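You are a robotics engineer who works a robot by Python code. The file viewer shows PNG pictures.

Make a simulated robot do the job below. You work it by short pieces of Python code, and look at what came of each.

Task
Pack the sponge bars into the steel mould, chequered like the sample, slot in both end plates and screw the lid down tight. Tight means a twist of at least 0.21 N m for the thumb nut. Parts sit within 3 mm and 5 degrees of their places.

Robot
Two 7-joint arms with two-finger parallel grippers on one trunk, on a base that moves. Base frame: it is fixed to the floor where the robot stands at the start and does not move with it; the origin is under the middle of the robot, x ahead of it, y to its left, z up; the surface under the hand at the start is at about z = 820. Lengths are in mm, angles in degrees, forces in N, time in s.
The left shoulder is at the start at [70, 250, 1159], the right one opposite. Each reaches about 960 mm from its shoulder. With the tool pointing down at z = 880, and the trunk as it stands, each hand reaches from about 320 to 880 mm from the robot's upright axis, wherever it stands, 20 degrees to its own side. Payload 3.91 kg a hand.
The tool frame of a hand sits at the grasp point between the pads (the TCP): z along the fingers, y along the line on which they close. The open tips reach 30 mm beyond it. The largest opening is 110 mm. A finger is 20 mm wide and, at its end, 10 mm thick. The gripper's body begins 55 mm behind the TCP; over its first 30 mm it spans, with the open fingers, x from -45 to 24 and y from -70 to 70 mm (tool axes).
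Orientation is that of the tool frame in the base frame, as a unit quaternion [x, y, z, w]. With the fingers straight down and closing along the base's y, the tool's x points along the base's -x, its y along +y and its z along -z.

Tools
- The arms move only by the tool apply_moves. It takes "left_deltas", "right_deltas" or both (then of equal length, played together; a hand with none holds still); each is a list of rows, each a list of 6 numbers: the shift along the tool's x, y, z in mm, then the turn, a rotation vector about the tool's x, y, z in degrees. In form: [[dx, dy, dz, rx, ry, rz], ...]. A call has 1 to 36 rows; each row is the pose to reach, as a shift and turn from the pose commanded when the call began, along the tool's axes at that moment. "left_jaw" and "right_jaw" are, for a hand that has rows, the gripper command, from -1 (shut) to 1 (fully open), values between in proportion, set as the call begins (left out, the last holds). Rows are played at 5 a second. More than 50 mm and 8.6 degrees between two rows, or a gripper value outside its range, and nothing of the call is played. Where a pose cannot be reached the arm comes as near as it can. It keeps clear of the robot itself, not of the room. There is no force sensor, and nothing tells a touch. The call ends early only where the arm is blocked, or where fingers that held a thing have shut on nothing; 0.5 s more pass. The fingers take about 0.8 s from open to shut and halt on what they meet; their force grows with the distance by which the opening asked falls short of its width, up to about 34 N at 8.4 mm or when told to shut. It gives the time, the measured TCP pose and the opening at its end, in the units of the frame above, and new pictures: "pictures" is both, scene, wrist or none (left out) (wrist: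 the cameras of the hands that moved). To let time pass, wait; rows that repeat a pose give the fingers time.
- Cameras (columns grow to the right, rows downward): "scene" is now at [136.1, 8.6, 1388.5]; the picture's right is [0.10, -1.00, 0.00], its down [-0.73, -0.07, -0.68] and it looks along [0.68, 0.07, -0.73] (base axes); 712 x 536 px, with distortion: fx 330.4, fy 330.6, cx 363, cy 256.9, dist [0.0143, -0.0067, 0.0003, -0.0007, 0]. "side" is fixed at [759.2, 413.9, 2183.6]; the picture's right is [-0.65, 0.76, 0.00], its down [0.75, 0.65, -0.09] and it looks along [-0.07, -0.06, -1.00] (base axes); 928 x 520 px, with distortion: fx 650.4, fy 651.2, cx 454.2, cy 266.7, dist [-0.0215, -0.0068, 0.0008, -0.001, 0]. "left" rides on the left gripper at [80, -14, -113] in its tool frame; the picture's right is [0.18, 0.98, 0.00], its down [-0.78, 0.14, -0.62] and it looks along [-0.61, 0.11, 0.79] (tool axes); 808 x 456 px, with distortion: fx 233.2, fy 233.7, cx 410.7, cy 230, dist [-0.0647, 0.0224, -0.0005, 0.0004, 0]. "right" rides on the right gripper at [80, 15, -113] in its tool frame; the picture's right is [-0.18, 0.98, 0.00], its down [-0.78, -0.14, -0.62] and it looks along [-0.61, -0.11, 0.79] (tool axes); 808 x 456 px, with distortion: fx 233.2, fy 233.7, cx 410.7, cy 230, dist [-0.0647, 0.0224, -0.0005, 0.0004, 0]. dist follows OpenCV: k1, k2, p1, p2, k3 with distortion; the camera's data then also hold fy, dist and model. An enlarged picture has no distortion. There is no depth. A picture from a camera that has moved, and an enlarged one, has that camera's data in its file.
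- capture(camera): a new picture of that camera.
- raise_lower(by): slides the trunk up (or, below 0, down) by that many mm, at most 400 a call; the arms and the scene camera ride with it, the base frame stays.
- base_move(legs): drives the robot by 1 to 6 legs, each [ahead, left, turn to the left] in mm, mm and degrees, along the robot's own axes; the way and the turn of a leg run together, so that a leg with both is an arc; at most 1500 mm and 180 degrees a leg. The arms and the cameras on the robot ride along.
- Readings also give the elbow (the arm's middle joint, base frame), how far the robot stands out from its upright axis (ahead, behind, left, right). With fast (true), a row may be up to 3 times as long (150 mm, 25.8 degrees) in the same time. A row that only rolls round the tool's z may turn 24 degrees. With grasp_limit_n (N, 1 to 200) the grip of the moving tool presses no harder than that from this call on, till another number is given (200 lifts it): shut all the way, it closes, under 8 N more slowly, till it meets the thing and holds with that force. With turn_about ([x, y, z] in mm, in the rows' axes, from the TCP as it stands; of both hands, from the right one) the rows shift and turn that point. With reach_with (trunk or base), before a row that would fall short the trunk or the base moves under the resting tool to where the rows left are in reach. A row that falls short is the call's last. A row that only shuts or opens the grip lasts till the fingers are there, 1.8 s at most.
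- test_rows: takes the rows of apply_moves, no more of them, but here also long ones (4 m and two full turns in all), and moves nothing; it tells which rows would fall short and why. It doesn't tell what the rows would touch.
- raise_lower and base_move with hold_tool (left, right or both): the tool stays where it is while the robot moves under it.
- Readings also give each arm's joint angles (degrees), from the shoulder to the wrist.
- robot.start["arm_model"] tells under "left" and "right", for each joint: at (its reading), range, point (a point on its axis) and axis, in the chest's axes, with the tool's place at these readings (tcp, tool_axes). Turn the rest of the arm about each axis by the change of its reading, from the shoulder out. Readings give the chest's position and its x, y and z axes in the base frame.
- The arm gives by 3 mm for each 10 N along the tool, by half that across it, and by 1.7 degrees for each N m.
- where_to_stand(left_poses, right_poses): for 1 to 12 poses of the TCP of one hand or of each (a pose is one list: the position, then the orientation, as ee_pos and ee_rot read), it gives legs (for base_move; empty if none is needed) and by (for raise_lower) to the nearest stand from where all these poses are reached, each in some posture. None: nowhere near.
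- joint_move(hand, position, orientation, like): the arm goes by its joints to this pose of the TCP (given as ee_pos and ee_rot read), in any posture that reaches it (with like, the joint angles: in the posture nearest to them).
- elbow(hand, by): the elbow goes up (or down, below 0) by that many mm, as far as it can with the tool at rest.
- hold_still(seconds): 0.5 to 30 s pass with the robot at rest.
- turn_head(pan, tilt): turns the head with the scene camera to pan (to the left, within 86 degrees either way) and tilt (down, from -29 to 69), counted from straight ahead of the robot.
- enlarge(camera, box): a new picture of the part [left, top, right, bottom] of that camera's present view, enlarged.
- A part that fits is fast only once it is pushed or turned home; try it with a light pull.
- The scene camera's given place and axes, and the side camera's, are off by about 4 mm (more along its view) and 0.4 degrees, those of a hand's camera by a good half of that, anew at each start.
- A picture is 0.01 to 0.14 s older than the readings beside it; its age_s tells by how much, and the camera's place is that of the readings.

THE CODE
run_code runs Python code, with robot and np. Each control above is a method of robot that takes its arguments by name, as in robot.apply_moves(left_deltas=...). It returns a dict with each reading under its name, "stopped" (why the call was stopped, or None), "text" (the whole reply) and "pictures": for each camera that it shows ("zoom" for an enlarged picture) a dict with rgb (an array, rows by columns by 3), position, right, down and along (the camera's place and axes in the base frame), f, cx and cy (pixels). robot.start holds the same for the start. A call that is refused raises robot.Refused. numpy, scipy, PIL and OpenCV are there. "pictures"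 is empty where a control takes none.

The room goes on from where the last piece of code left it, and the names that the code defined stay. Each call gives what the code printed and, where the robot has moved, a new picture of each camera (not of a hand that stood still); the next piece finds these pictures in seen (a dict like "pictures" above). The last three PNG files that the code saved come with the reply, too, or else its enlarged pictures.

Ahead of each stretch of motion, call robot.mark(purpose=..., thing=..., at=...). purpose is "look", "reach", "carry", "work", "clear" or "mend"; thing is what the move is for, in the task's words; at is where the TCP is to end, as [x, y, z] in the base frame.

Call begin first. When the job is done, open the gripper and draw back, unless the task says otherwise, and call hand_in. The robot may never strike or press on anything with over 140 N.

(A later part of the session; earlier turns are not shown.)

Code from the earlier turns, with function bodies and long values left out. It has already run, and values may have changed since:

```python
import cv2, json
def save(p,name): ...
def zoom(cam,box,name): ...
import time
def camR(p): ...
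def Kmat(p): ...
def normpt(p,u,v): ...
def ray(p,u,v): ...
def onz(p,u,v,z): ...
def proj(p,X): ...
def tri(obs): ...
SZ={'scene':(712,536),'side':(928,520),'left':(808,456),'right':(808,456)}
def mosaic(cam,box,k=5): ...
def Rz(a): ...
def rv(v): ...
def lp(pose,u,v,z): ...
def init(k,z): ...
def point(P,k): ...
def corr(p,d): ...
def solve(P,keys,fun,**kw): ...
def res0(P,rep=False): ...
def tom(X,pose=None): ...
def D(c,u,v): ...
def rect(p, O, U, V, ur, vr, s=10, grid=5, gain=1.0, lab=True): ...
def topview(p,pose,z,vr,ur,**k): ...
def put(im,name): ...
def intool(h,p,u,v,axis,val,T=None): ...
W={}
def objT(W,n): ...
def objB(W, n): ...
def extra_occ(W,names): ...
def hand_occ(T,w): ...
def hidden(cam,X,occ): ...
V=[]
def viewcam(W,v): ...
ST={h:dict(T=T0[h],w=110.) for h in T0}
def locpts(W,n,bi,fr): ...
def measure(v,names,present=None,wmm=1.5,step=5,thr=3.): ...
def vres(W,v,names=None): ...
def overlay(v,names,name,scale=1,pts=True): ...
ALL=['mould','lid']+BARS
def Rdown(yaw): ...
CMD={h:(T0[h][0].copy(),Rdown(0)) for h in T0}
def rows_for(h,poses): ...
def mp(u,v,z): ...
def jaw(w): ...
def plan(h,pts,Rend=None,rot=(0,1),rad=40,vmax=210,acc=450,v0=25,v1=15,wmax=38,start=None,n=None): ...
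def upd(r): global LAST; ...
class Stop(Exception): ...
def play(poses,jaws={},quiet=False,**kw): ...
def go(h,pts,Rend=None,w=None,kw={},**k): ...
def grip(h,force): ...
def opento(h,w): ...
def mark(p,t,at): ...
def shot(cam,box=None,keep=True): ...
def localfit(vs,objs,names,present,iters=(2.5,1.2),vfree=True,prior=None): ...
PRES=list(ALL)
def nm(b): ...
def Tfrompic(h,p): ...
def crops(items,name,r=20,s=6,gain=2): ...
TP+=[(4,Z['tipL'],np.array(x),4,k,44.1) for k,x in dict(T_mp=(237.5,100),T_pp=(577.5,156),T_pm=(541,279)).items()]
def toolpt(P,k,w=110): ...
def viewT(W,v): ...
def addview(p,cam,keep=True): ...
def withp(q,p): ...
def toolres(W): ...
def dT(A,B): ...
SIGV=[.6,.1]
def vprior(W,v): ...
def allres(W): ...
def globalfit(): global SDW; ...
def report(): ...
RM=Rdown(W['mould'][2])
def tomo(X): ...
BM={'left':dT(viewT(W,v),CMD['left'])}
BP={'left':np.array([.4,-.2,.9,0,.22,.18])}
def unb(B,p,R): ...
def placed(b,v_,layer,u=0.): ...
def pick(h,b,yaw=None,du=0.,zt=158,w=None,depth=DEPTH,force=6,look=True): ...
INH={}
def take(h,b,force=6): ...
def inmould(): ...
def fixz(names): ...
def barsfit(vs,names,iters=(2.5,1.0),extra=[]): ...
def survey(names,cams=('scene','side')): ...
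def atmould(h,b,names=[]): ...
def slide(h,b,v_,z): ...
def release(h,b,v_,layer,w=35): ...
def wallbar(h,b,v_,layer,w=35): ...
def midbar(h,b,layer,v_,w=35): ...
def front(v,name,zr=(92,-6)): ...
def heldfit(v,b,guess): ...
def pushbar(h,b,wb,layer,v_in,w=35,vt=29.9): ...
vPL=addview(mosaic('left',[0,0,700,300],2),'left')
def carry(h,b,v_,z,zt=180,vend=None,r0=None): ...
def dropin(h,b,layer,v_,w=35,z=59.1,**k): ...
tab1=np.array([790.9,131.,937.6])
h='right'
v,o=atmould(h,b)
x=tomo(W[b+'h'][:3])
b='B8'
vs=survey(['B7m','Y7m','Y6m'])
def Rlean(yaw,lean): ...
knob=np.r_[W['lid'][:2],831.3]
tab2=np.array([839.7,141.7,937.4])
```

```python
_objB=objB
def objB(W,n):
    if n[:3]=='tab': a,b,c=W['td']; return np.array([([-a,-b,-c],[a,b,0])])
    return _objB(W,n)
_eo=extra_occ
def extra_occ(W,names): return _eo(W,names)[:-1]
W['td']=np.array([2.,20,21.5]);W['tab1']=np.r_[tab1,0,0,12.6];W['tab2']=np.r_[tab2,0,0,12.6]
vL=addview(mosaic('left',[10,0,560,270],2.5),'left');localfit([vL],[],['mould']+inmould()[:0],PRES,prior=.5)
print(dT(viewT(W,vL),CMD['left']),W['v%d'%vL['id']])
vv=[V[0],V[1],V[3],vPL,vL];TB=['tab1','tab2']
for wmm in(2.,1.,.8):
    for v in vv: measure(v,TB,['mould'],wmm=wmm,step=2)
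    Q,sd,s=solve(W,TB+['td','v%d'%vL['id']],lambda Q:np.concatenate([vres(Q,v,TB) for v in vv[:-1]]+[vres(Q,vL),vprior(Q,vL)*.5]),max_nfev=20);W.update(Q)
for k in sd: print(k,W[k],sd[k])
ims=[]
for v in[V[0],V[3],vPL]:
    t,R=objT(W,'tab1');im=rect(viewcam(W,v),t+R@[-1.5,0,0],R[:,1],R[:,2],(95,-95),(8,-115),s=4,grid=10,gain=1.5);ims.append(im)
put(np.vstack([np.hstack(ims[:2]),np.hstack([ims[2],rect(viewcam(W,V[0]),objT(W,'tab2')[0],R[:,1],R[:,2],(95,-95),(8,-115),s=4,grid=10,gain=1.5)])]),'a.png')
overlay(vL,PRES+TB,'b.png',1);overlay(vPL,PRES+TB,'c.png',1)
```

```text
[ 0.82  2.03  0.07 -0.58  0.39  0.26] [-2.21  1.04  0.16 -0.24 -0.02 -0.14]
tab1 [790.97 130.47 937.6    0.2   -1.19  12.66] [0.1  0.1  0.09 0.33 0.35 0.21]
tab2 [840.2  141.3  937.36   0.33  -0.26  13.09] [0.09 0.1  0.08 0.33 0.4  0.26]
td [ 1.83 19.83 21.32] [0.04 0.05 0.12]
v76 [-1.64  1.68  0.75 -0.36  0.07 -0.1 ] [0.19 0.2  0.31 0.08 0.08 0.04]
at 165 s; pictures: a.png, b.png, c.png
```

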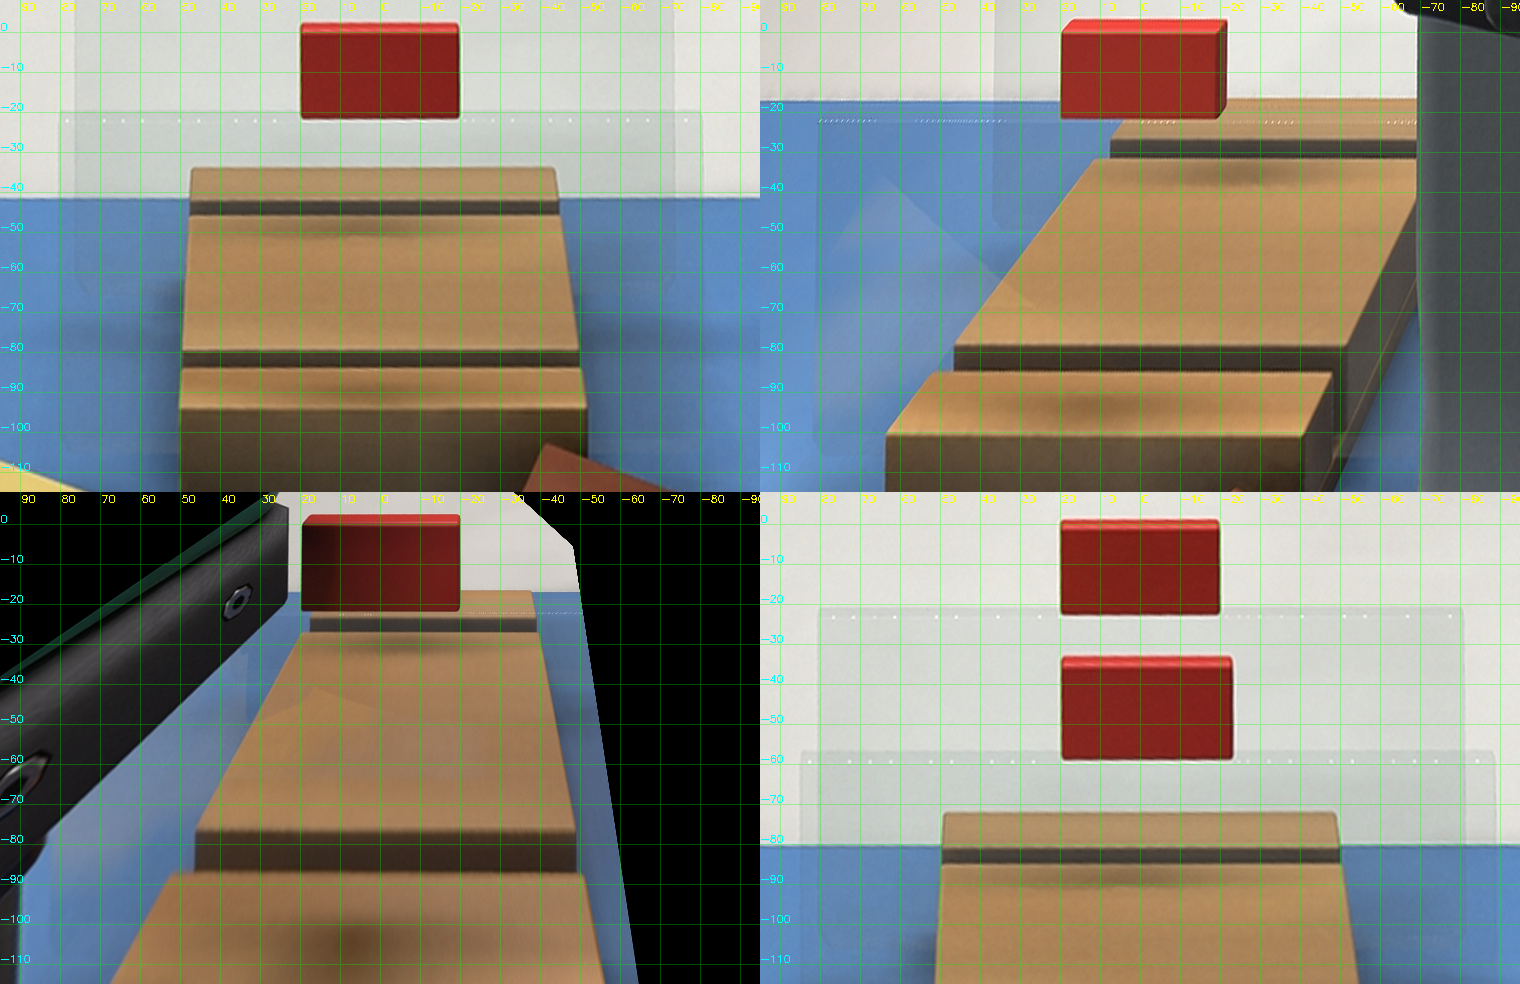

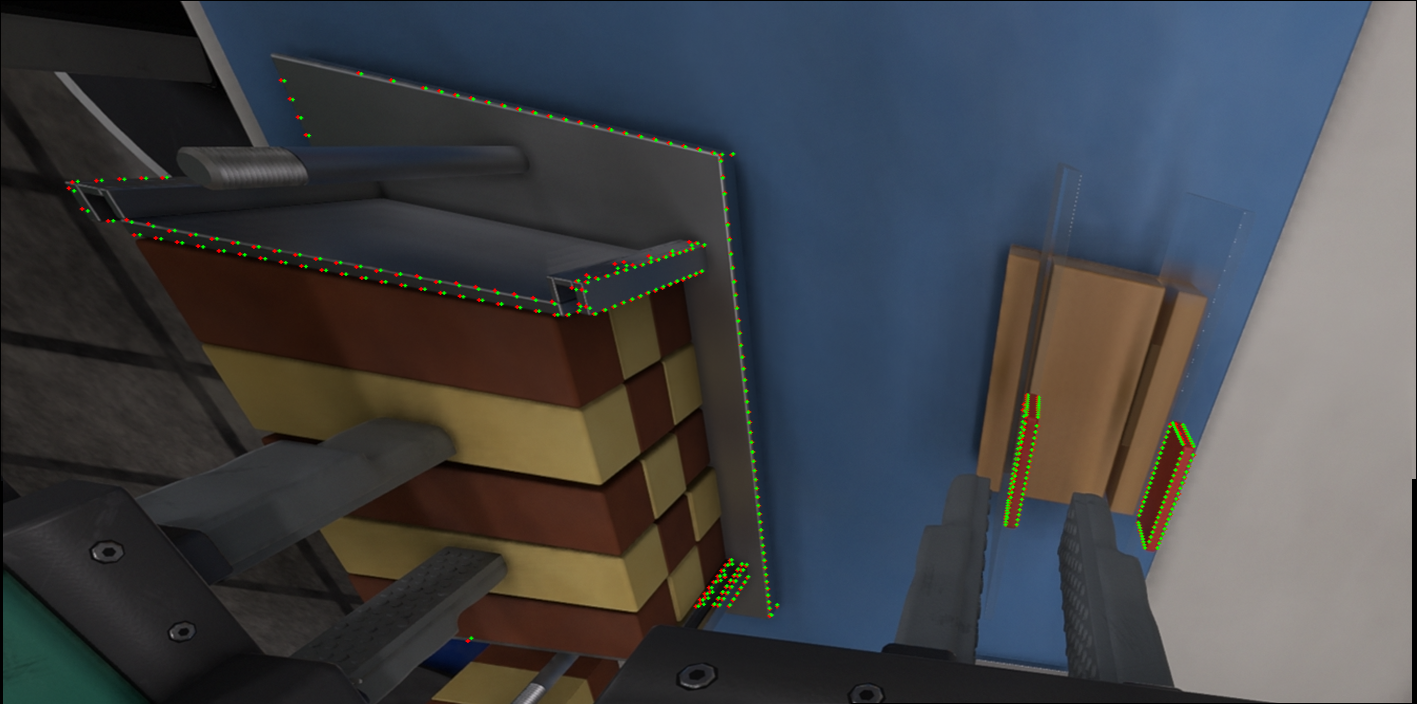

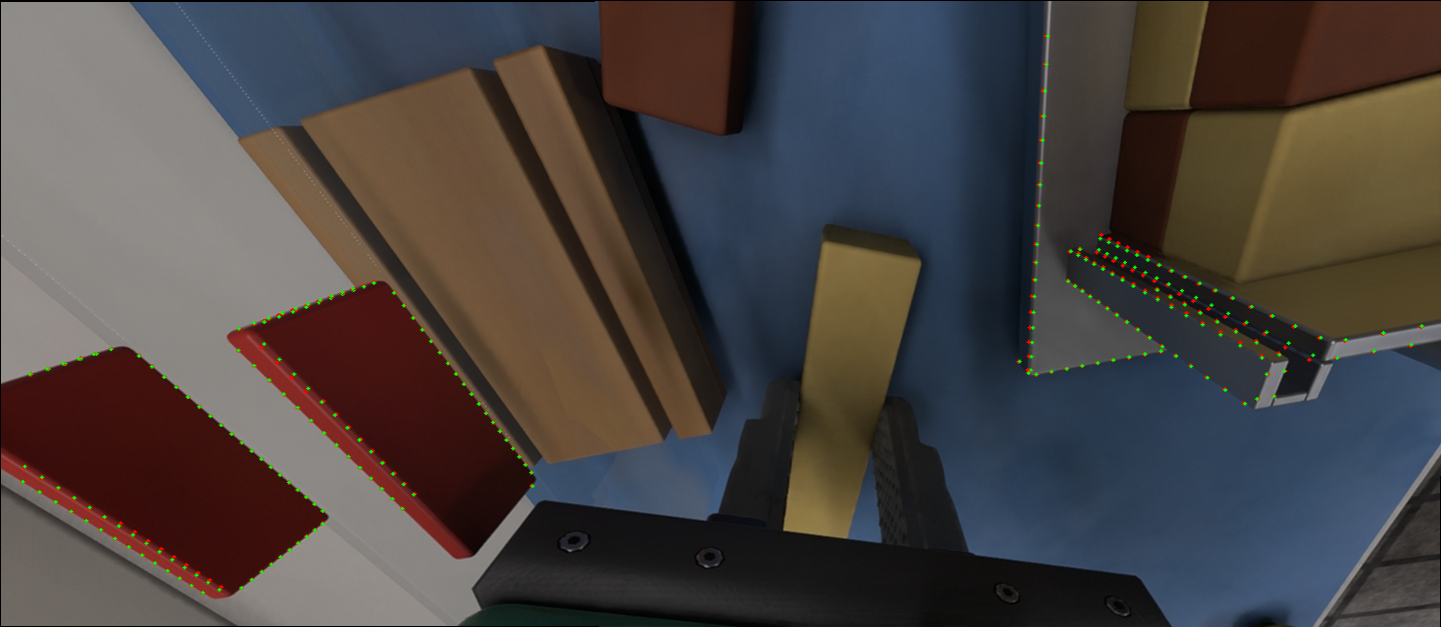

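```python
W['pd']=np.array([55.2,56.9,62.3,64.9,74.7,81.6,83.3,3.])
def objB(W,n):
    if n[:3]=='tab': a,b,c=W['td']; return np.array([([-a,-b,-c],[a,b,0])])
    if n=='mould':
        a,b,wi,wl,h,t=W['md'];u0,u1,u2,u3,v0,v1,v2,wt=W['pd'];B=[([-a,-b,-t],[a,b,0])]
        def bx(q,s,ua,ub,va,vb): return ([min(q*ua,q*ub),min(s*va,s*vb),0],[max(q*ua,q*ub),max(s*va,s*vb),h])
        for s in(1,-1): B.append(bx(1,s,-wl,wl,wi,wi+wt))
        for s in(1,-1):
            for q in(1,-1): B.append(bx(q,s,u2,u3,v0,v2))
        for s in(1,-1):
            for q in(1,-1): B.append(bx(q,s,u0,u1,wi+wt+.3,v2))
        return np.array(B,float)
    return _objB(W,n)
def extra_occ(W,names):
    o=_eo(W,names)[6:-1];t,R=objT(W,'mould')
    for s in(1,-1):
        o.append((t,R,np.array([-4.5,s*99-4.5,0]),np.array([4.5,s*99+4.5,108])))
        for q in(1,-1): o.append((t,R,np.array([min(q*56.5,q*62.7),min(s*81.6,s*83.5),0]),np.array([max(q*56.5,q*62.7),max(s*81.6,s*83.5),W['md'][4]])))
    return o
_vc=viewcam
for c in SZ: W['f_'+c]=np.zeros(1)
def viewcam(W,v):
    q=_vc(W,v);q['f']=q['f']*(1+W['f_'+v['cam']][0]/100);q['fs']=1+W['f_'+v['cam']][0]/100;return q
def withp(q,p):
    q=dict(q);q.pop('dist',None);q.pop('fy',None);q.update({k:p[k] for k in('f','cx','cy','rgb','dist','fy') if k in p});q['f']=q['f']*q.get('fs',1);return q
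def vraw(W,v):
    r=vres(W,v);return np.sign(r)*np.sqrt(np.expm1(4*r*r))
def GN(blocks,keys,iters=5):
    ix=dict(zip(keys,np.cumsum([0]+[len(W[k]) for k in keys])));N=sum(len(W[k]) for k in keys)
    for it in range(iters):
        H=np.eye(N)*1e-4;g=np.zeros(N);cost=0
        for f,ks,rob in blocks:
            ks=[k for k in ks if k in ix];r=f(W)
            if len(r)==0 or not ks: continue
            w=.5/np.sqrt(1+r*r) if rob else np.ones(len(r));J=[];cols=[]
            for k in ks:
                for i in range(len(W[k])):
                    Q=dict(W);Q[k]=W[k].astype(float).copy();Q[k][i]+=1e-3;J.append((f(Q)-r)/1e-3*w);cols.append(ix[k]+i)
            J=np.array(J);H[np.ix_(cols,cols)]+=J@J.T;g[cols]+=J@(r*w);cost+=((r*w)**2).sum()
        d=-np.linalg.solve(H,g)
        for k in keys: W[k]=W[k]+d[ix[k]:ix[k]+len(W[k])]
    sd=np.sqrt(np.diag(np.linalg.inv(H)));return {k:sd[ix[k]:ix[k]+len(W[k])] for k in keys},cost
def vblocks(v):
    c=v['cam'];ks=['v%d'%v['id'],'m_'+c,'f_'+c]+(['g_'+c] if c in ST else [])
    return [(lambda Q,v=v:vraw(Q,v),ks+list(v['obs'])+['mz','matz','md','bd','ld','td','pd'],True),(lambda Q,v=v:vprior(Q,v),ks,False)]
def gfit(freef=True,iters=4):
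    vs=[v for v in V if v['keep']];objs=sorted(set(n for v in vs for n in v['obs']))
    cal=['m_scene','m_side','m_left','m_right','g_left','g_right'];fk=['f_'+c for c in SZ]
    keys=cal+(fk if freef else [])+['tool','mz','matz','md','pd','bd','ld','td']+objs+['v%d'%v['id'] for v in vs]
    B=[b for v in vs for b in vblocks(v)]
    B.append((toolres,cal+fk+['tool']+['v%d'%i for i in set([t[0] for t in TP]+[t[3] for t in TP])],False))
    B.append((lambda Q:np.r_[np.concatenate([Q[c]/np.repeat([4,.4],3) for c in cal]),np.concatenate([Q[k] for k in fk]),Q['md'][5]-14,(Q['tool'][6]-30)/.4],cal+fk+['md','tool'],False))
    sd,cost=GN(B,keys,iters);return sd,cost
t0=time.time();SIGV[:]=[.8,.12]
for it in range(2):
    for v in V:
        if v['keep']:
            ns=[n for n in v['obs'] if not(n[-1] in 'mh' and n[0] in 'BY')];v['obs']={}
            k=v['id'];v.setdefault('pres',(ALL if k<8 else [n for n in ALL if n in ns]+inmould()))
            measure(v,ns,v['pres'],wmm=.85,step=5)
    sd,cost=gfit();print(cost,time.time()-t0)
for k in sd:
    if k[0] not in 'vBY': print(k,W[k],sd[k])
report()
```

```text
1511.7936237994293 7.219116449356079
1516.4289707939872 14.851269245147705
m_scene [-2.81 -1.03  2.47 -0.22  0.18 -0.03] [0.76 0.68 0.85 0.09 0.09 0.09]
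m_side [-3.19 -1.52  1.06  0.   -0.08 -0.17] [1.16 1.08 3.4  0.04 0.05 0.03]
m_left [ 1.69 -0.17 -1.74 -0.   -0.16  0.05] [0.15 0.09 0.44 0.03 0.03 0.04]
m_right [ 1.53  0.14 -1.67 -0.09 -0.2   0.04] [0.17 0.1  0.44 0.04 0.05 0.05]
g_left [-0.79 -0.94 -1.35 -0.06  0.02  0.11] [0.19 0.19 0.21 0.03 0.03 0.03]
g_right [ 1.1  -0.44 -3.02  0.    0.09  0.04] [0.28 0.28 0.3  0.05 0.05 0.05]
f_scene [0.05] [0.06]
f_side [0.17] [0.27]
f_left [0.05] [0.05]
f_right [0.14] [0.07]
tool [  9.64  23.48 -63.83  45.86  25.16   0.82  30.07] [0.08 0.15 0.42 0.09 0.07 0.07 0.39]
mz [840.58] [0.46]
matz [827.38] [0.45]
md [ 74.61 114.13  72.72  56.68  82.11  14.01] [0.05 0.07 0.05 0.04 0.09 1.  ]
pd [55.02 56.73 62.19 64.71 74.46 81.6  83.26  3.32] [  0.05   0.05   0.04   0.04   0.05 100.     0.06   0.03]
bd [54.71 13.82 13.26] [0.03 0.01 0.02]
ld [ 54.68 113.97   4.82] [0.05 0.09 0.1 ]
td [ 1.83 19.82 21.31] [0.06 0.09 0.19]
lid [ 877.7  -159.23   12.69] [0.24 0.23 0.04]
mould [607.26  33.35  12.35] [0.16 0.14 0.03]
tab1 [790.73 129.72 938.47   0.13  -1.11  12.58] [0.22 0.22 0.48 0.48 0.52 0.32]
tab2 [839.82 140.51 938.37   0.21  -0.42  12.92] [0.24 0.24 0.48 0.48 0.6  0.37]
2 left vis-pic [-0.42  0.25  0.09 -0.02  0.03  0.05] vis-read [ 0.37 -0.68  1.44  0.03  0.05 -0.06] vis-cmd 
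3 right vis-pic [ 0.52 -0.29 -1.21 -0.04  0.04 -0.02] vis-read [-0.58 -0.73  1.81 -0.04  0.12 -0.06] vis-cmd 
4 left vis-pic [ 0.55 -0.13 -0.37  0.02 -0.02 -0.01] vis-read [-0.37 -1.   -0.75  0.    0.17  0.08] vis-cmd [-1.12 -1.55  2.33  0.06 -0.05 -0.3 ]
6 left vis-pic [ 0.34  0.04  0.04  0.05 -0.01 -0.02] vis-read [ 0.68 -0.32  0.21 -0.08  0.03 -0.16] vis-cmd [ 0.25 -0.76  1.71 -0.02  0.28  0.17]
7 left vis-pic [-0.52 -0.18 -0.45  0.02  0.04  0.05] vis-read [ 0.27  0.18 -0.29  0.05 -0.04 -0.07] vis-cmd [ 1.09 -0.82  1.87 -0.23  0.39  0.17]
8 left vis-pic [ 0.68  0.57 -0.17  0.    0.04 -0.05] vis-read [-0.11  0.09  0.24  0.09  0.03 -0.  ] vis-cmd [ 0.14 -0.45 -0.06 -0.14  0.23  0.25]
11 left vis-pic [ 0.36  0.12 -0.87 -0.01 -0.02 -0.02] vis-read [ 0.25  0.55 -0.37 -0.02  0.02 -0.09] vis-cmd [ 1.34 -0.95  1.66 -0.34  0.33  0.29]
12 left vis-pic [-0.67 -1.37  0.04  0.12 -0.01 -0.1 ] vis-read [ 1.03  0.37 -0.28 -0.04 -0.07 -0.06] vis-cmd [ 1.14 -0.79  2.07 -0.03  0.34  0.43]
13 left vis-pic [ 0.79  0.45 -0.14 -0.08  0.02 -0.07] vis-read [ 0.09 -0.03 -0.13 -0.07 -0.1  -0.06] vis-cmd [-0.6  -0.95  0.81 -0.11  0.16  0.4 ]
16 left vis-pic [-0.71  1.02 -0.26  0.01  0.01  0.02] vis-read [-0.17 -0.39  0.32 -0.09 -0.1  -0.12] vis-cmd [ 0.66 -0.9   1.97  0.    0.3   0.49]
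17 left vis-pic [ 0.81  0.33 -0.94 -0.04 -0.01  0.09] vis-read [-0.37 -1.38 -1.22  0.11  0.04 -0.01] vis-cmd [-0.37  0.7   0.58 -0.05  0.25  0.3 ]
20 left vis-pic [ 0.26 -0.75  0.44 -0.07  0.   -0.13] vis-read [-0.01 -0.24  0.33  0.04 -0.05 -0.02] vis-cmd [ 0.85 -0.7   1.66 -0.09  0.26  0.55]
21 left vis-pic [ 0.34 -0.03  0.27 -0.02 -0.03 -0.06] vis-read [ 0.27 -0.2  -0.34 -0.05 -0.04 -0.04] vis-cmd [ 1.04  0.14  1.76 -0.24  0.23  0.11]
22 left vis-pic [-0.13 -0.11  0.6  -0.04  0.01  0.1 ] vis-read [-0.94 -0.04 -0.12  0.03 -0.1   0.02] vis-cmd [-0.77  0.53  0.48 -0.26  0.21  0.3 ]
25 left vis-pic [-0.87  0.93  0.59  0.01 -0.    0.03] vis-read [ 0.29  0.14  0.24  0.03 -0.08  0.01] vis-cmd [ 0.81 -1.24  0.61 -0.27  0.35  0.42]
26 left vis-pic [ 0.35 -0.   -0.28 -0.04 -0.02  0.01] vis-read [ 1.47  0.84 -0.82  0.04 -0.08  0.  ] vis-cmd [ 0.44 -1.26  1.1  -0.34  0.43  0.43]
27 left vis-pic [-0.36 -0.42  0.24 -0.06  0.04  0.04] vis-read [ 0.04 -0.28  0.12  0.06 -0.02 -0.05] vis-cmd [-0.72 -0.52  0.31 -0.07  0.24  0.34]
30 left vis-pic [-0.78  1.19  0.74  0.13 -0.01  0.06] vis-read [-0.63 -0.13  0.59 -0.08  0.02 -0.09] vis-cmd [ 1.27 -0.92  1.52 -0.01  0.26  0.43]
31 left vis-pic [-0.96 -0.61  0.39 -0.01  0.02  0.07] vis-read [-1.24 -1.   -0.38 -0.02 -0.01 -0.01] vis-cmd [-0.13 -0.76  0.81 -0.13  0.33  0.39]
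34 left vis-pic [ 1.33  0.59 -0.31  0.02  0.01 -0.06] vis-read [ 0.28 -0.59 -0.21  0.12  0.02  0.07] vis-cmd [ 0.51 -0.2   1.39  0.03  0.18  0.48]
35 left vis-pic [-0.8  -0.   -0.    0.    0.   -0.06] vis-read [ 0.06 -1.43  0.52  0.09 -0.01 -0.03] vis-cmd [ 0.18 -0.5   2.07  0.06  0.09  0.47]
36 left vis-pic [ 0.1  -1.55  0.35 -0.08 -0.04  0.03] vis-read [-0.47  0.75 -0.27  0.08  0.08 -0.01] vis-cmd [-1.17  0.38 -0.42 -0.09  0.33  0.32]
39 left vis-pic [-0.45 -0.58  0.05 -0.    0.03  0.05] vis-read [-0.56  1.08 -0.92 -0.04 -0.05 -0.  ] vis-cmd [ 0.42 -0.58  1.85 -0.19  0.33  0.45]
40 left vis-pic [ 0.02  0.67  0.9   0.03 -0.08  0.02] vis-read [-0.96  0.67 -1.03 -0.05  0.09  0.03] vis-cmd [-0.19 -0.96  1.27 -0.15  0.3   0.32]
43 left vis-pic [ 0.56  0.83 -0.45  0.06  0.04 -0.04] vis-read [-0.71 -1.01  0.32 -0.01 -0.06  0.17] vis-cmd [ 0.86 -0.35  1.58  0.05  0.46  0.4 ]
44 left vis-pic [-0.86  0.48 -0.57 -0.02 -0.    0.02] vis-read [-0.07  0.71  0.86  0.1  -0.    0.06] vis-cmd [ 0.41 -0.3   2.15 -0.21  0.17  0.34]
45 left vis-pic [ 0.02  0.56  0.58  0.02 -0.01  0.08] vis-read [ 0.27 -0.64 -1.41 -0.06 -0.02 -0.  ] vis-cmd [ 0.17 -0.4   1.49 -0.33  0.14  0.15]
48 left vis-pic [ 1.41 -0.1  -0.02 -0.03  0.    0.08] vis-read [ 0.31 -0.59 -1.46 -0.03 -0.1   0.14] vis-cmd [-0.09 -0.26  1.44 -0.27  0.39  0.29]
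49 left vis-pic [ 0.55 -0.59 -0.61  0.08  0.02  0.02] vis-read [ 0.12 -0.21  0.35  0.02  0.02  0.04] vis-cmd [ 1.14 -0.37  1.91 -0.07  0.34  0.38]
50 left vis-pic [-0.17  0.86 -0.28  0.03  0.04 -0.01] vis-read [ 0.76  0.68  0.88 -0.03 -0.06  0.02] vis-cmd [-1.43 -0.35  1.18 -0.09  0.26  0.17]
53 left vis-pic [ 0.58 -0.44 -0.45  0.08 -0.04  0.  ] vis-read [ 0.3  -0.36  0.15  0.05  0.07  0.02] vis-cmd [ 0.5  -1.    1.77 -0.13  0.1   0.34]
54 left vis-pic [-0.57  0.81  0.5  -0.03  0.   -0.08] vis-read [ 0.37  0.5  -0.17 -0.   -0.    0.07] vis-cmd [ 0.59  0.39  1.82 -0.16  0.2   0.35]
57 left vis-pic [-0.72  0.17  0.13 -0.04  0.01 -0.02] vis-read [0.54 0.12 0.22 0.02 0.04 0.03] vis-cmd [ 0.19 -0.16  2.06  0.    0.21  0.19]
58 right vis-pic [ 0.7  -0.21  0.2   0.03 -0.04 -0.11] vis-read [ 0.61 -0.57  0.72 -0.04 -0.1   0.04] vis-cmd [-0.99 -1.54  1.71  0.12 -0.09  0.  ]
61 right vis-pic [-0.12 -0.1   0.26  0.05  0.02  0.02] vis-read [ 0.82  0.45 -0.26 -0.07 -0.02  0.01] vis-cmd [-0.57 -1.73  1.88  0.16 -0.11  0.08]
62 right vis-pic [ 0.39 -0.3   0.35  0.08  0.01 -0.02] vis-read [ 0.7   0.35  0.7  -0.04  0.01 -0.03] vis-cmd [-1.41 -1.3   1.24 -0.13  0.05 -0.13]
64 right vis-pic [ 0.29 -0.31  1.22 -0.03 -0.05  0.01] vis-read [-0.26 -0.32  0.18  0.04  0.01 -0.01] vis-cmd [-1.25 -1.3   1.61  0.07  0.22  0.13]
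65 right vis-pic [ 0.2  -0.19  0.07  0.01 -0.03 -0.02] vis-read [ 0.51  0.92 -0.16  0.07  0.04  0.02] vis-cmd [-1.83 -0.6   1.93  0.19 -0.08  0.13]
69 right vis-pic [-0.61  0.98 -0.4   0.03 -0.07  0.06] vis-read [ 0.42 -0.18  0.52  0.02  0.01 -0.01] vis-cmd [-1.45 -1.88  2.27 -0.12  0.13 -0.12]
70 right vis-pic [-0.89  0.37 -0.4   0.04 -0.    0.05] vis-read [-0.79  0.51 -0.22 -0.05  0.02 -0.01] vis-cmd [-0.86 -1.39  2.64 -0.11  0.19 -0.1 ]
71 right vis-pic [ 0.16 -0.44  0.31 -0.06 -0.01  0.03] vis-read [-0.37  0.13 -0.91  0.08  0.02 -0.05] vis-cmd [-1.3  -2.23  2.19  0.25  0.13 -0.1 ]
74 right vis-pic [-0.65 -0.51 -0.35 -0.05  0.04 -0.02] vis-read [-0.27 -0.13  0.64 -0.04  0.04  0.02] vis-cmd [-1.79 -1.28  2.55  0.05 -0.16 -0.14]
75 right vis-pic [ 0.33 -0.03  0.08  0.02  0.01  0.02] vis-read [-0.48 -0.23 -0.91 -0.07  0.06 -0.09] vis-cmd [-1.45 -1.28  2.5   0.06  0.11 -0.2 ]
76 left vis-pic [-1.28  0.42  0.27 -0.11  0.08 -0.11] vis-read [ 0.33  0.04  0.79 -0.03 -0.05  0.03] vis-cmd [ 1.23  1.44  1.19 -0.33  0.49  0.25]
at 165 s; pictures: none, as the robot has not moved
```

```python
RM=Rdown(W['mould'][2]);PRES+=['tab1','tab2']
BL=dT(viewT(W,vL),CMD['left'])
t1,_=objT(W,'tab1');g=t1+[0,0,30-16.5]
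p,R=unb(BL,g,Rdown(W['tab1'][5]-90))
c=CMD['right'][0]
PR=plan('right',[[c[0],c[1],1008],[660,-170,1015]],RM,rad=30)
PL=plan('left',[p],R,vmax=60);PL=[CMD['left']]*(len(PR)-len(PL))+PL
mark('reach','end plate',g);play({'left':PL,'right':PR})
def STAT(): return [n for n in PRES if n not in inmould()]
def viewfit(v,names=None,iters=(2.,1.,.7),prior=.6,step=3):
    names=names or STAT()
    if 'read' in v:
        d=dT(v['read'],viewT(W,v));W['v%d'%v['id']]=W['v%d'%v['id']]+.5*d
    for wmm in iters:
        measure(v,names,PRES,wmm=wmm,step=step);k=['v%d'%v['id']]
        sd,_=GN([(lambda Q:vraw(Q,v),k,True),(lambda Q:vprior(Q,v)*prior,k,False)],k,4)
    if 'cmd' in v: B=dT(viewT(W,v),v['cmd']);print('bias',B,'vis-read',dT(viewT(W,v),v['read']),'sd',sd[k[0]]);return B
v=addview(mosaic('left',[10,0,560,270],2),'left');BL=viewfit(v)
t,R=viewT(W,v);o=R.T@(objT(W,'tab1')[0]-t);print('tab in tool',o);assert abs(o[1])<1.5
grip('left',25)
vs=[shot('scene',[305,205,445,310],keep=False)];viewfit(vs[0],['mould']);front(vs[0],'a.png')
zoom('left',[310,20,550,250],'b.png');
```

```text
t=167.4 left n=10 pos [791.2 129.4 951.9] err [1.7  1.12 1.12] [-0.06  0.27  0.17] w 21.1 j [ 89  13 -90  46  89 -89 -44]
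t=167.4 right n=10 pos [ 659.3 -173.2 1017.6] err [-0.7 -3.2  2.6] [ 0.11  0.01 -0.06] w 40.4 j [  88   33  -80   86  -92   99 -140]
bias [ 0.34  1.23  1.15 -0.3   0.35  0.15] vis-read [-1.37  0.11  0.03 -0.24  0.08 -0.01] sd [0.09 0.12 0.2  0.07 0.05 0.04]
tab in tool [ 0.01  0.89 13.46]
t=168.5 left n=1 pos [791.3 128.9 951.7] err [1.8  0.62 0.92] [-0.13  0.18  0.17] w 3.4 j [ 89  13 -90  46  89 -89 -44]
at 169 s; pictures: scene, right, left, side, a.png, b.png
```

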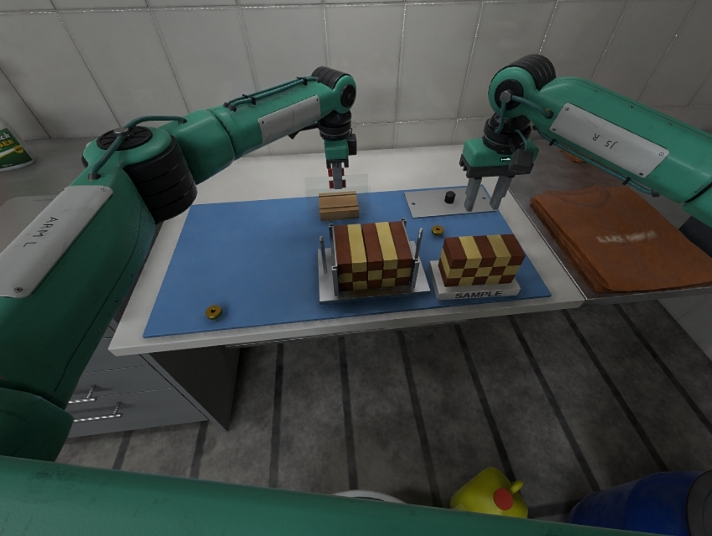

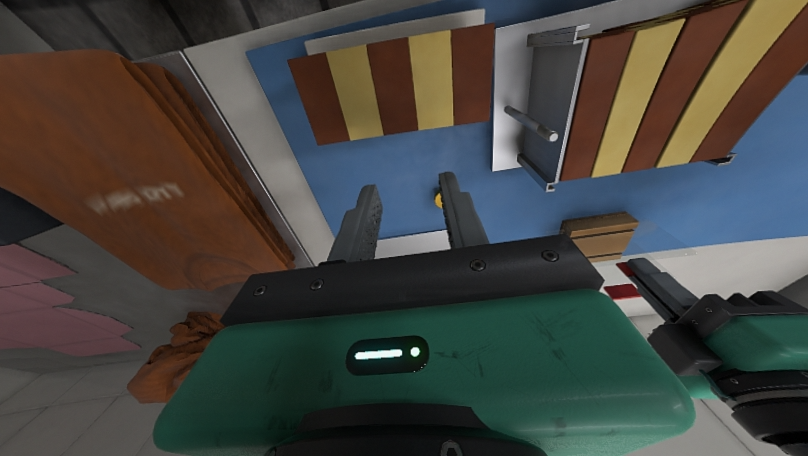

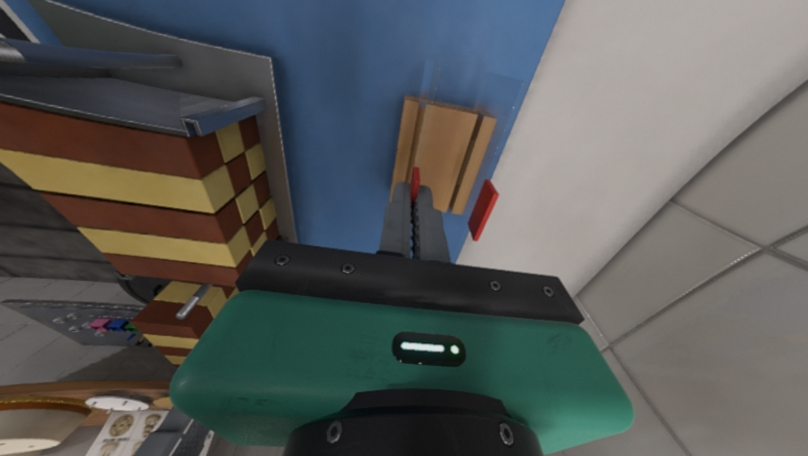

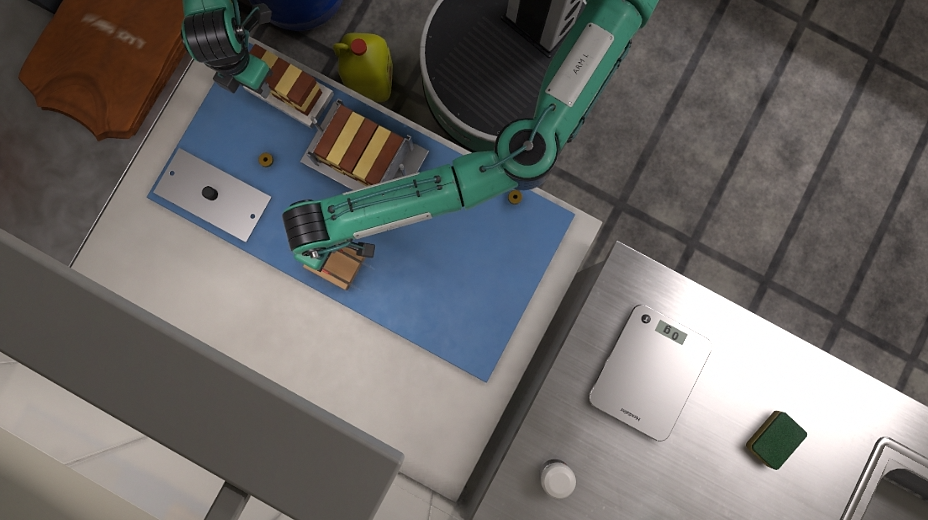

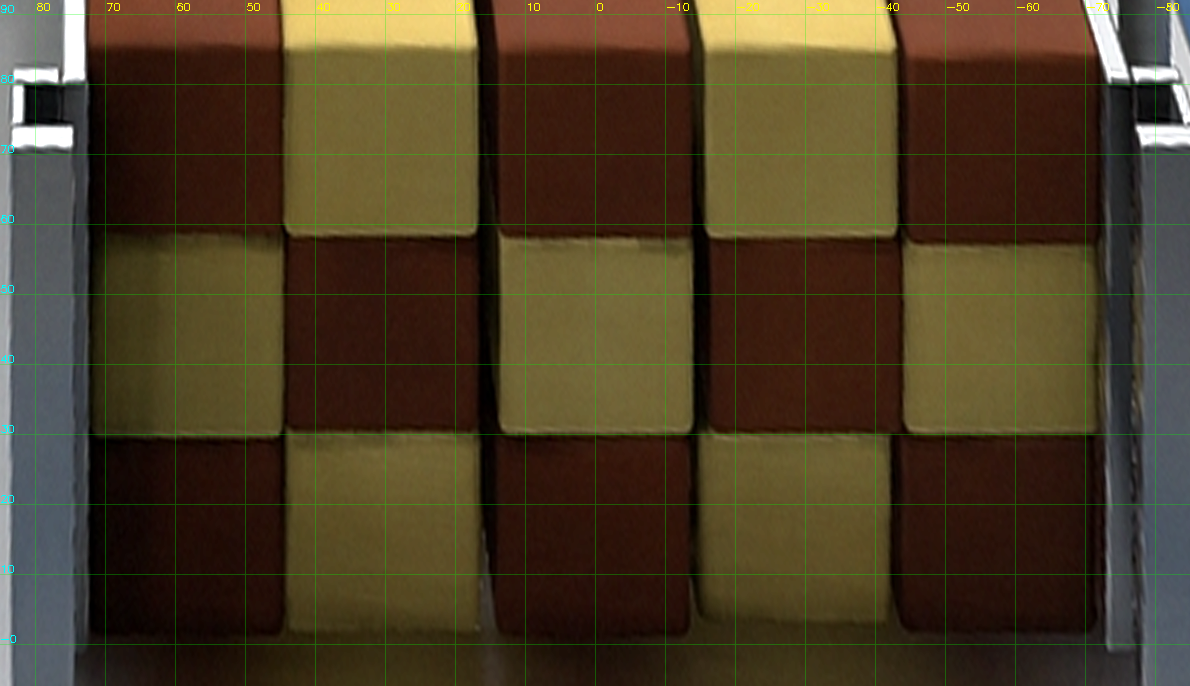

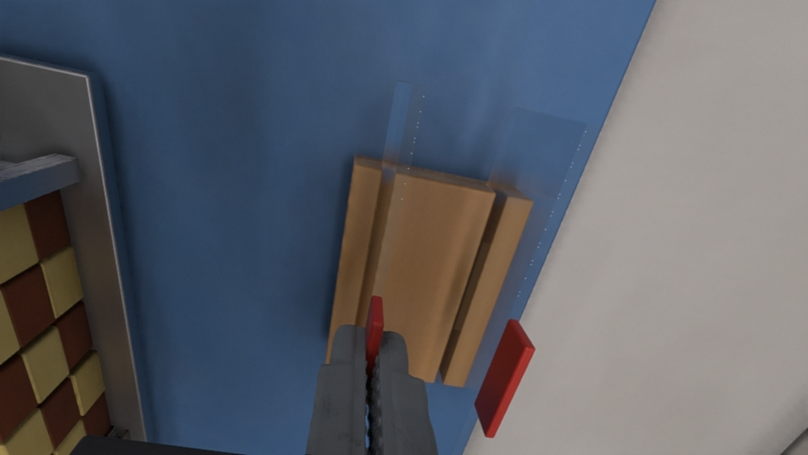

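```python
h='left';PRES.remove('tab1');RP=Rdown(W['mould'][2]-90);US=59.46
BL=np.array([.5,.3,1.6,-.15,.3,.25])
p,R=unb(BL,mp(-US,0,207),RP);c=CMD[h][0];Z_=mp(0,0,243)[2]
PL=plan(h,[[c[0],c[1],Z_],[p[0],p[1],Z_],p],R,rad=[(45,45),(25,22)],rot=(40,20),vmax=180)
t=robot.test_rows(left_deltas=rows_for(h,PL+[(p-[0,0,88],R)]))['text'];print(t);assert 'every row' in t
mark('carry','end plate',mp(-US,0,119));play({h:PL})
v=addview(mosaic('left',[250,0,790,260],3),'left');BL=viewfit(v);overlay(v,PRES,'a.png',.8)
t,R=viewT(W,v)
for x in(80.5,-80.5): print(tomo(t+R@[x,0,118.5]))
def zoomat(cam,X,half=None,k=6,ref=None):
    p0=robot.capture(camera=cam)['pictures'][cam];u=proj(p0,X)[0];Wd,H=SZ[cam];w,hh=Wd/k,H/k
    x=int(np.clip(u[0]-w/2,0,Wd-w));y=int(np.clip(u[1]-hh/2,0,H-hh))
    return robot.enlarge(camera=cam,box=[x,y,int(x+w),int(y+hh)])['pictures']['zoom']
zl=zoomat('left',mp(-US,75,84));save(zl,'b.png')
zs=zoomat('scene',mp(-US,0,120));save(zs,'c.png')
```

```text
every row is in reach
t=171.8 left n=15 pos [ 548.7   19.9 1048.1] err [ 0.02 -0.44  2.12] [0.21 0.01 0.41] w 3.2 j [ 98  21 -87  99  98 -95   0]
bias [ 0.49 -0.69  1.83  0.23  0.02  0.38] vis-read [ 0.47 -0.26 -0.29  0.03  0.   -0.03] sd [0.15 0.12 0.21 0.04 0.04 0.02]
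[-59.12  80.18  89.18]
[-58.76 -80.82  88.3 ]
at 172 s; pictures: scene, left, side, a.png, b.png, c.png
```

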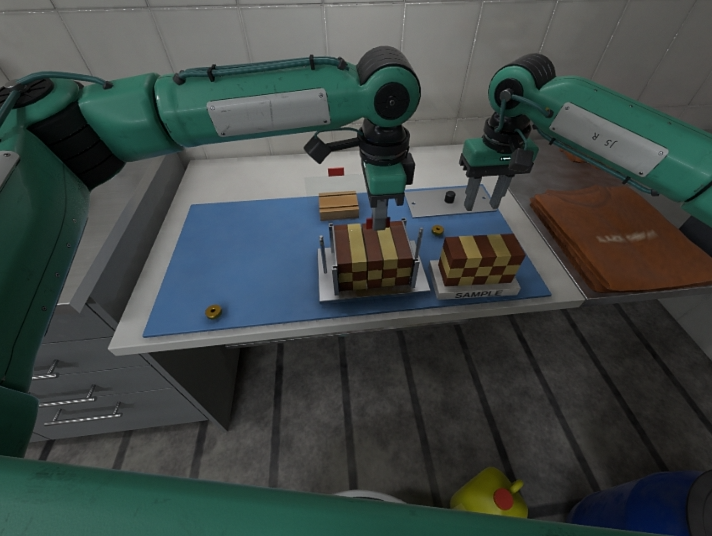

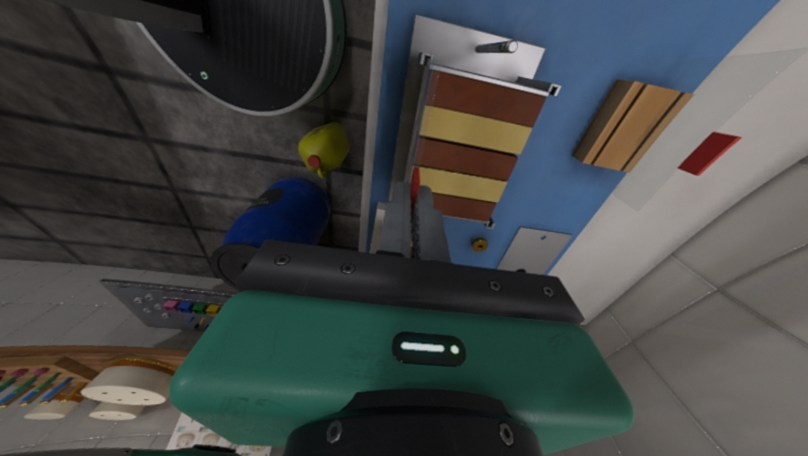

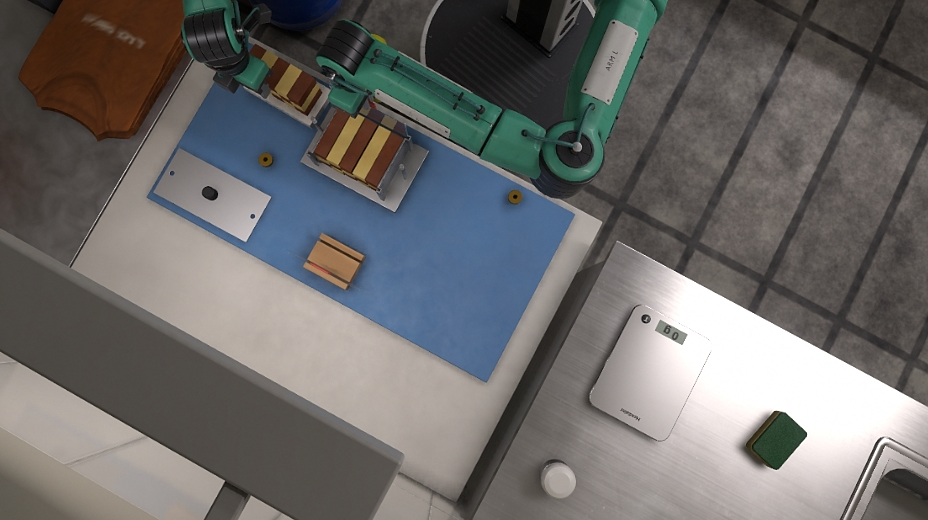

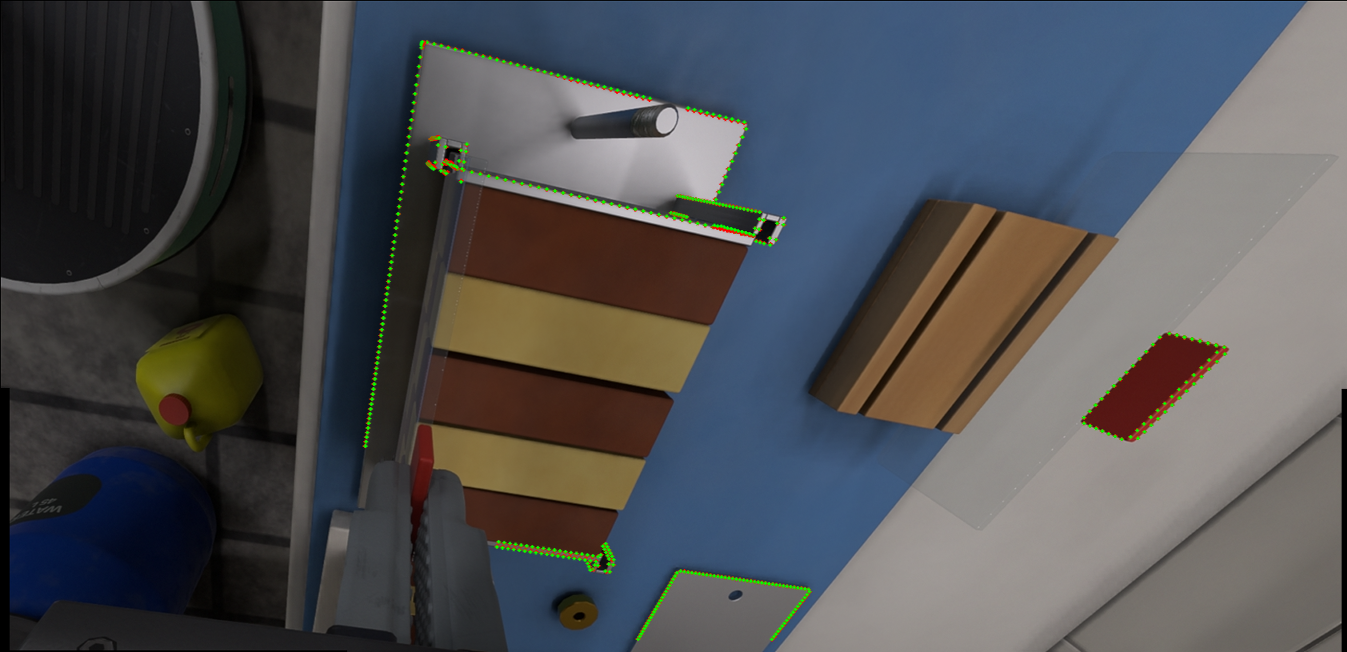

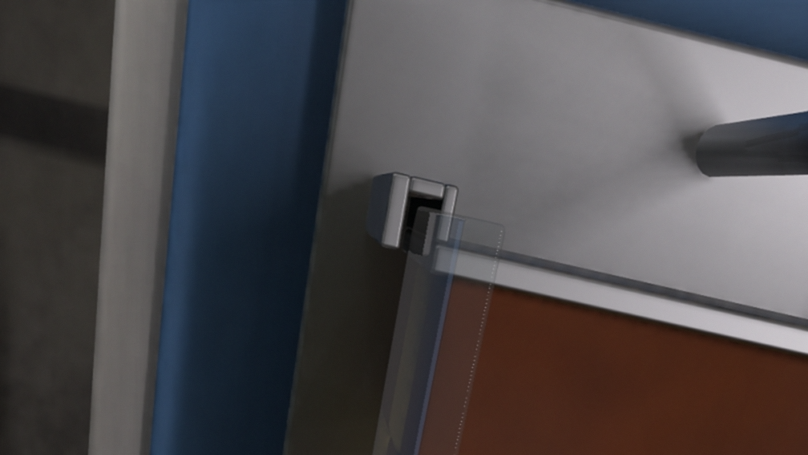

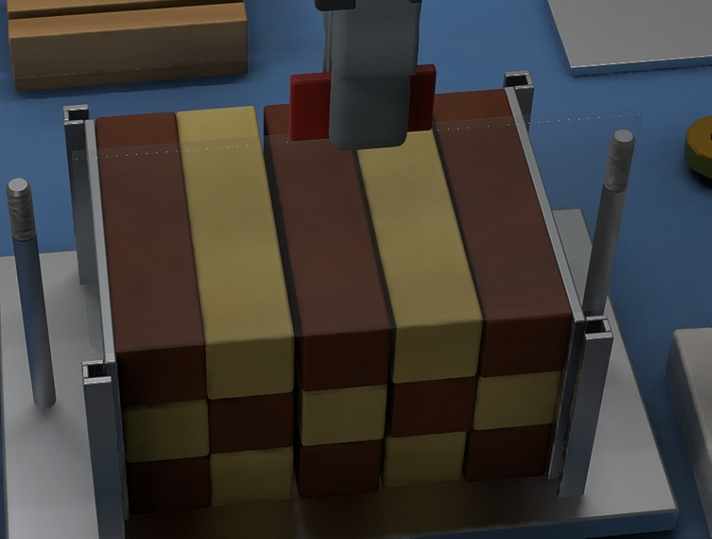

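```python
def enh(p,lo=20,hi=130):
    q=dict(p);q['rgb']=np.clip((cv2.GaussianBlur(p['rgb'].astype(np.float32),(0,0),.8)-lo)*255/(hi-lo),0,255).astype(np.uint8);return q
def mtop(q,z,vr,ur,s=20,grid=2): 
    t,R=objT(W,'mould');return rect(q,t+[0,0,z],R[:,0],R[:,1],ur,vr,s=s,grid=grid)
def mfront(q,u,vr,zr,s=20,grid=2):
    t,R=objT(W,'mould');return rect(q,t+R@[u,0,0],R[:,1],[0,0,1],vr,zr,s=s,grid=grid)
q=enh(withp(viewcam(W,v),zl),10,140)
put(np.hstack([mtop(q,z,(87,66),(-69,-49)) for z in(82,89.2,172)]),'a.png')
vr=shot('right',[470,0,808,210],keep=False);viewfit(vr,['mould'])
zr=zoomat('right',mp(-US,-78,86));qr=withp(viewcam(W,vr),zr)
vs_=addview(zs,'scene',False);viewfit(vs_,['mould']);qs=viewcam(W,vs_)
put(np.hstack([mfront(enh(qs,60,170),-US-2,(90,68),(104,76)),mfront(enh(qs,20,140),-US-2,(-68,-90),(104,76)),mtop(enh(qr,40,220),88.3,(-66,-94),(-71,-47))]),'b.png');save(zr,'c.png')
```

```text
bias [-1.03 -2.61  2.1   0.21  0.16  0.06] vis-read [-0.83  0.79 -0.6   0.1   0.14  0.12] sd [0.24 0.12 0.24 0.05 0.07 0.06]
at 172 s; pictures: a.png, b.png, c.png
```

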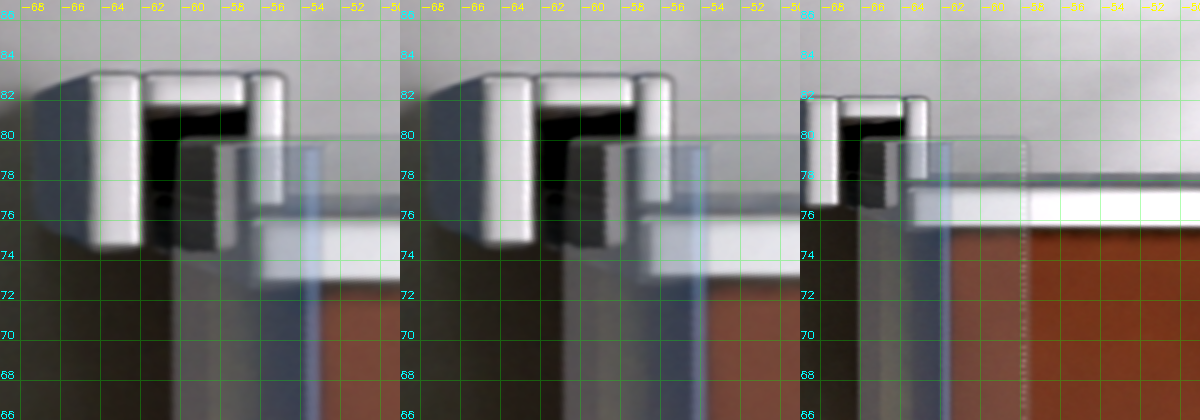

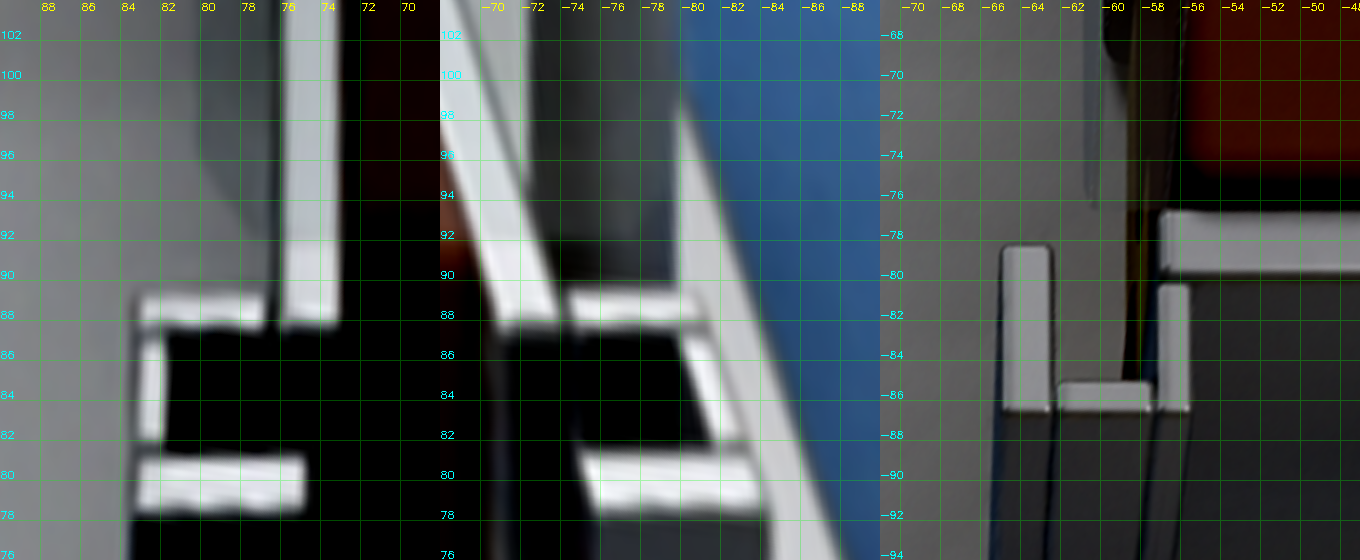

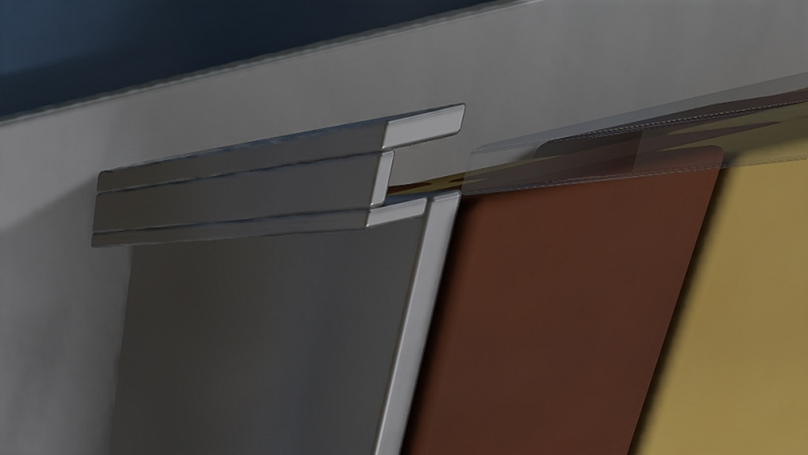

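```python
def goto_m(h,B,pos,R,**k):
    p,Rr=unb(B,pos,R);return go(h,[p],Rr,**k)
goto_m(h,BL,mp(-US,-.2,189),RP,vmax=30)
def lview():
    v=shot('left',[300,0,760,258]);B=viewfit(v);t,R=viewT(W,v);print([tomo(t+R@[x,0,116]) for x in(80,-80)],tomo(t));return v,B
v,BL=lview()
zl=zoomat('left',mp(-US,75,84));save(zl,'b.png');zs=zoomat('scene',mp(-US,0,110));save(zs,'c.png')
```

```text
t=172.9 left n=4 pos [ 550.1   21.1 1029.9] err [ 1.37 -0.03  2.16] [ 0.11  0.41 -0.04] w 3.2 j [ 96  22 -88  99  96 -93   0]
bias [ 1.08 -0.25  1.96  0.13  0.27  0.04] vis-read [-0.29 -0.21 -0.19  0.03 -0.14  0.07] sd [0.2  0.15 0.27 0.05 0.06 0.03]
[array([-58.85,  80.02,  73.07]), array([-59.81, -79.97,  73.19])] [-58.79   0.11 189.13]
at 173 s; pictures: scene, left, side, b.png, c.png
```

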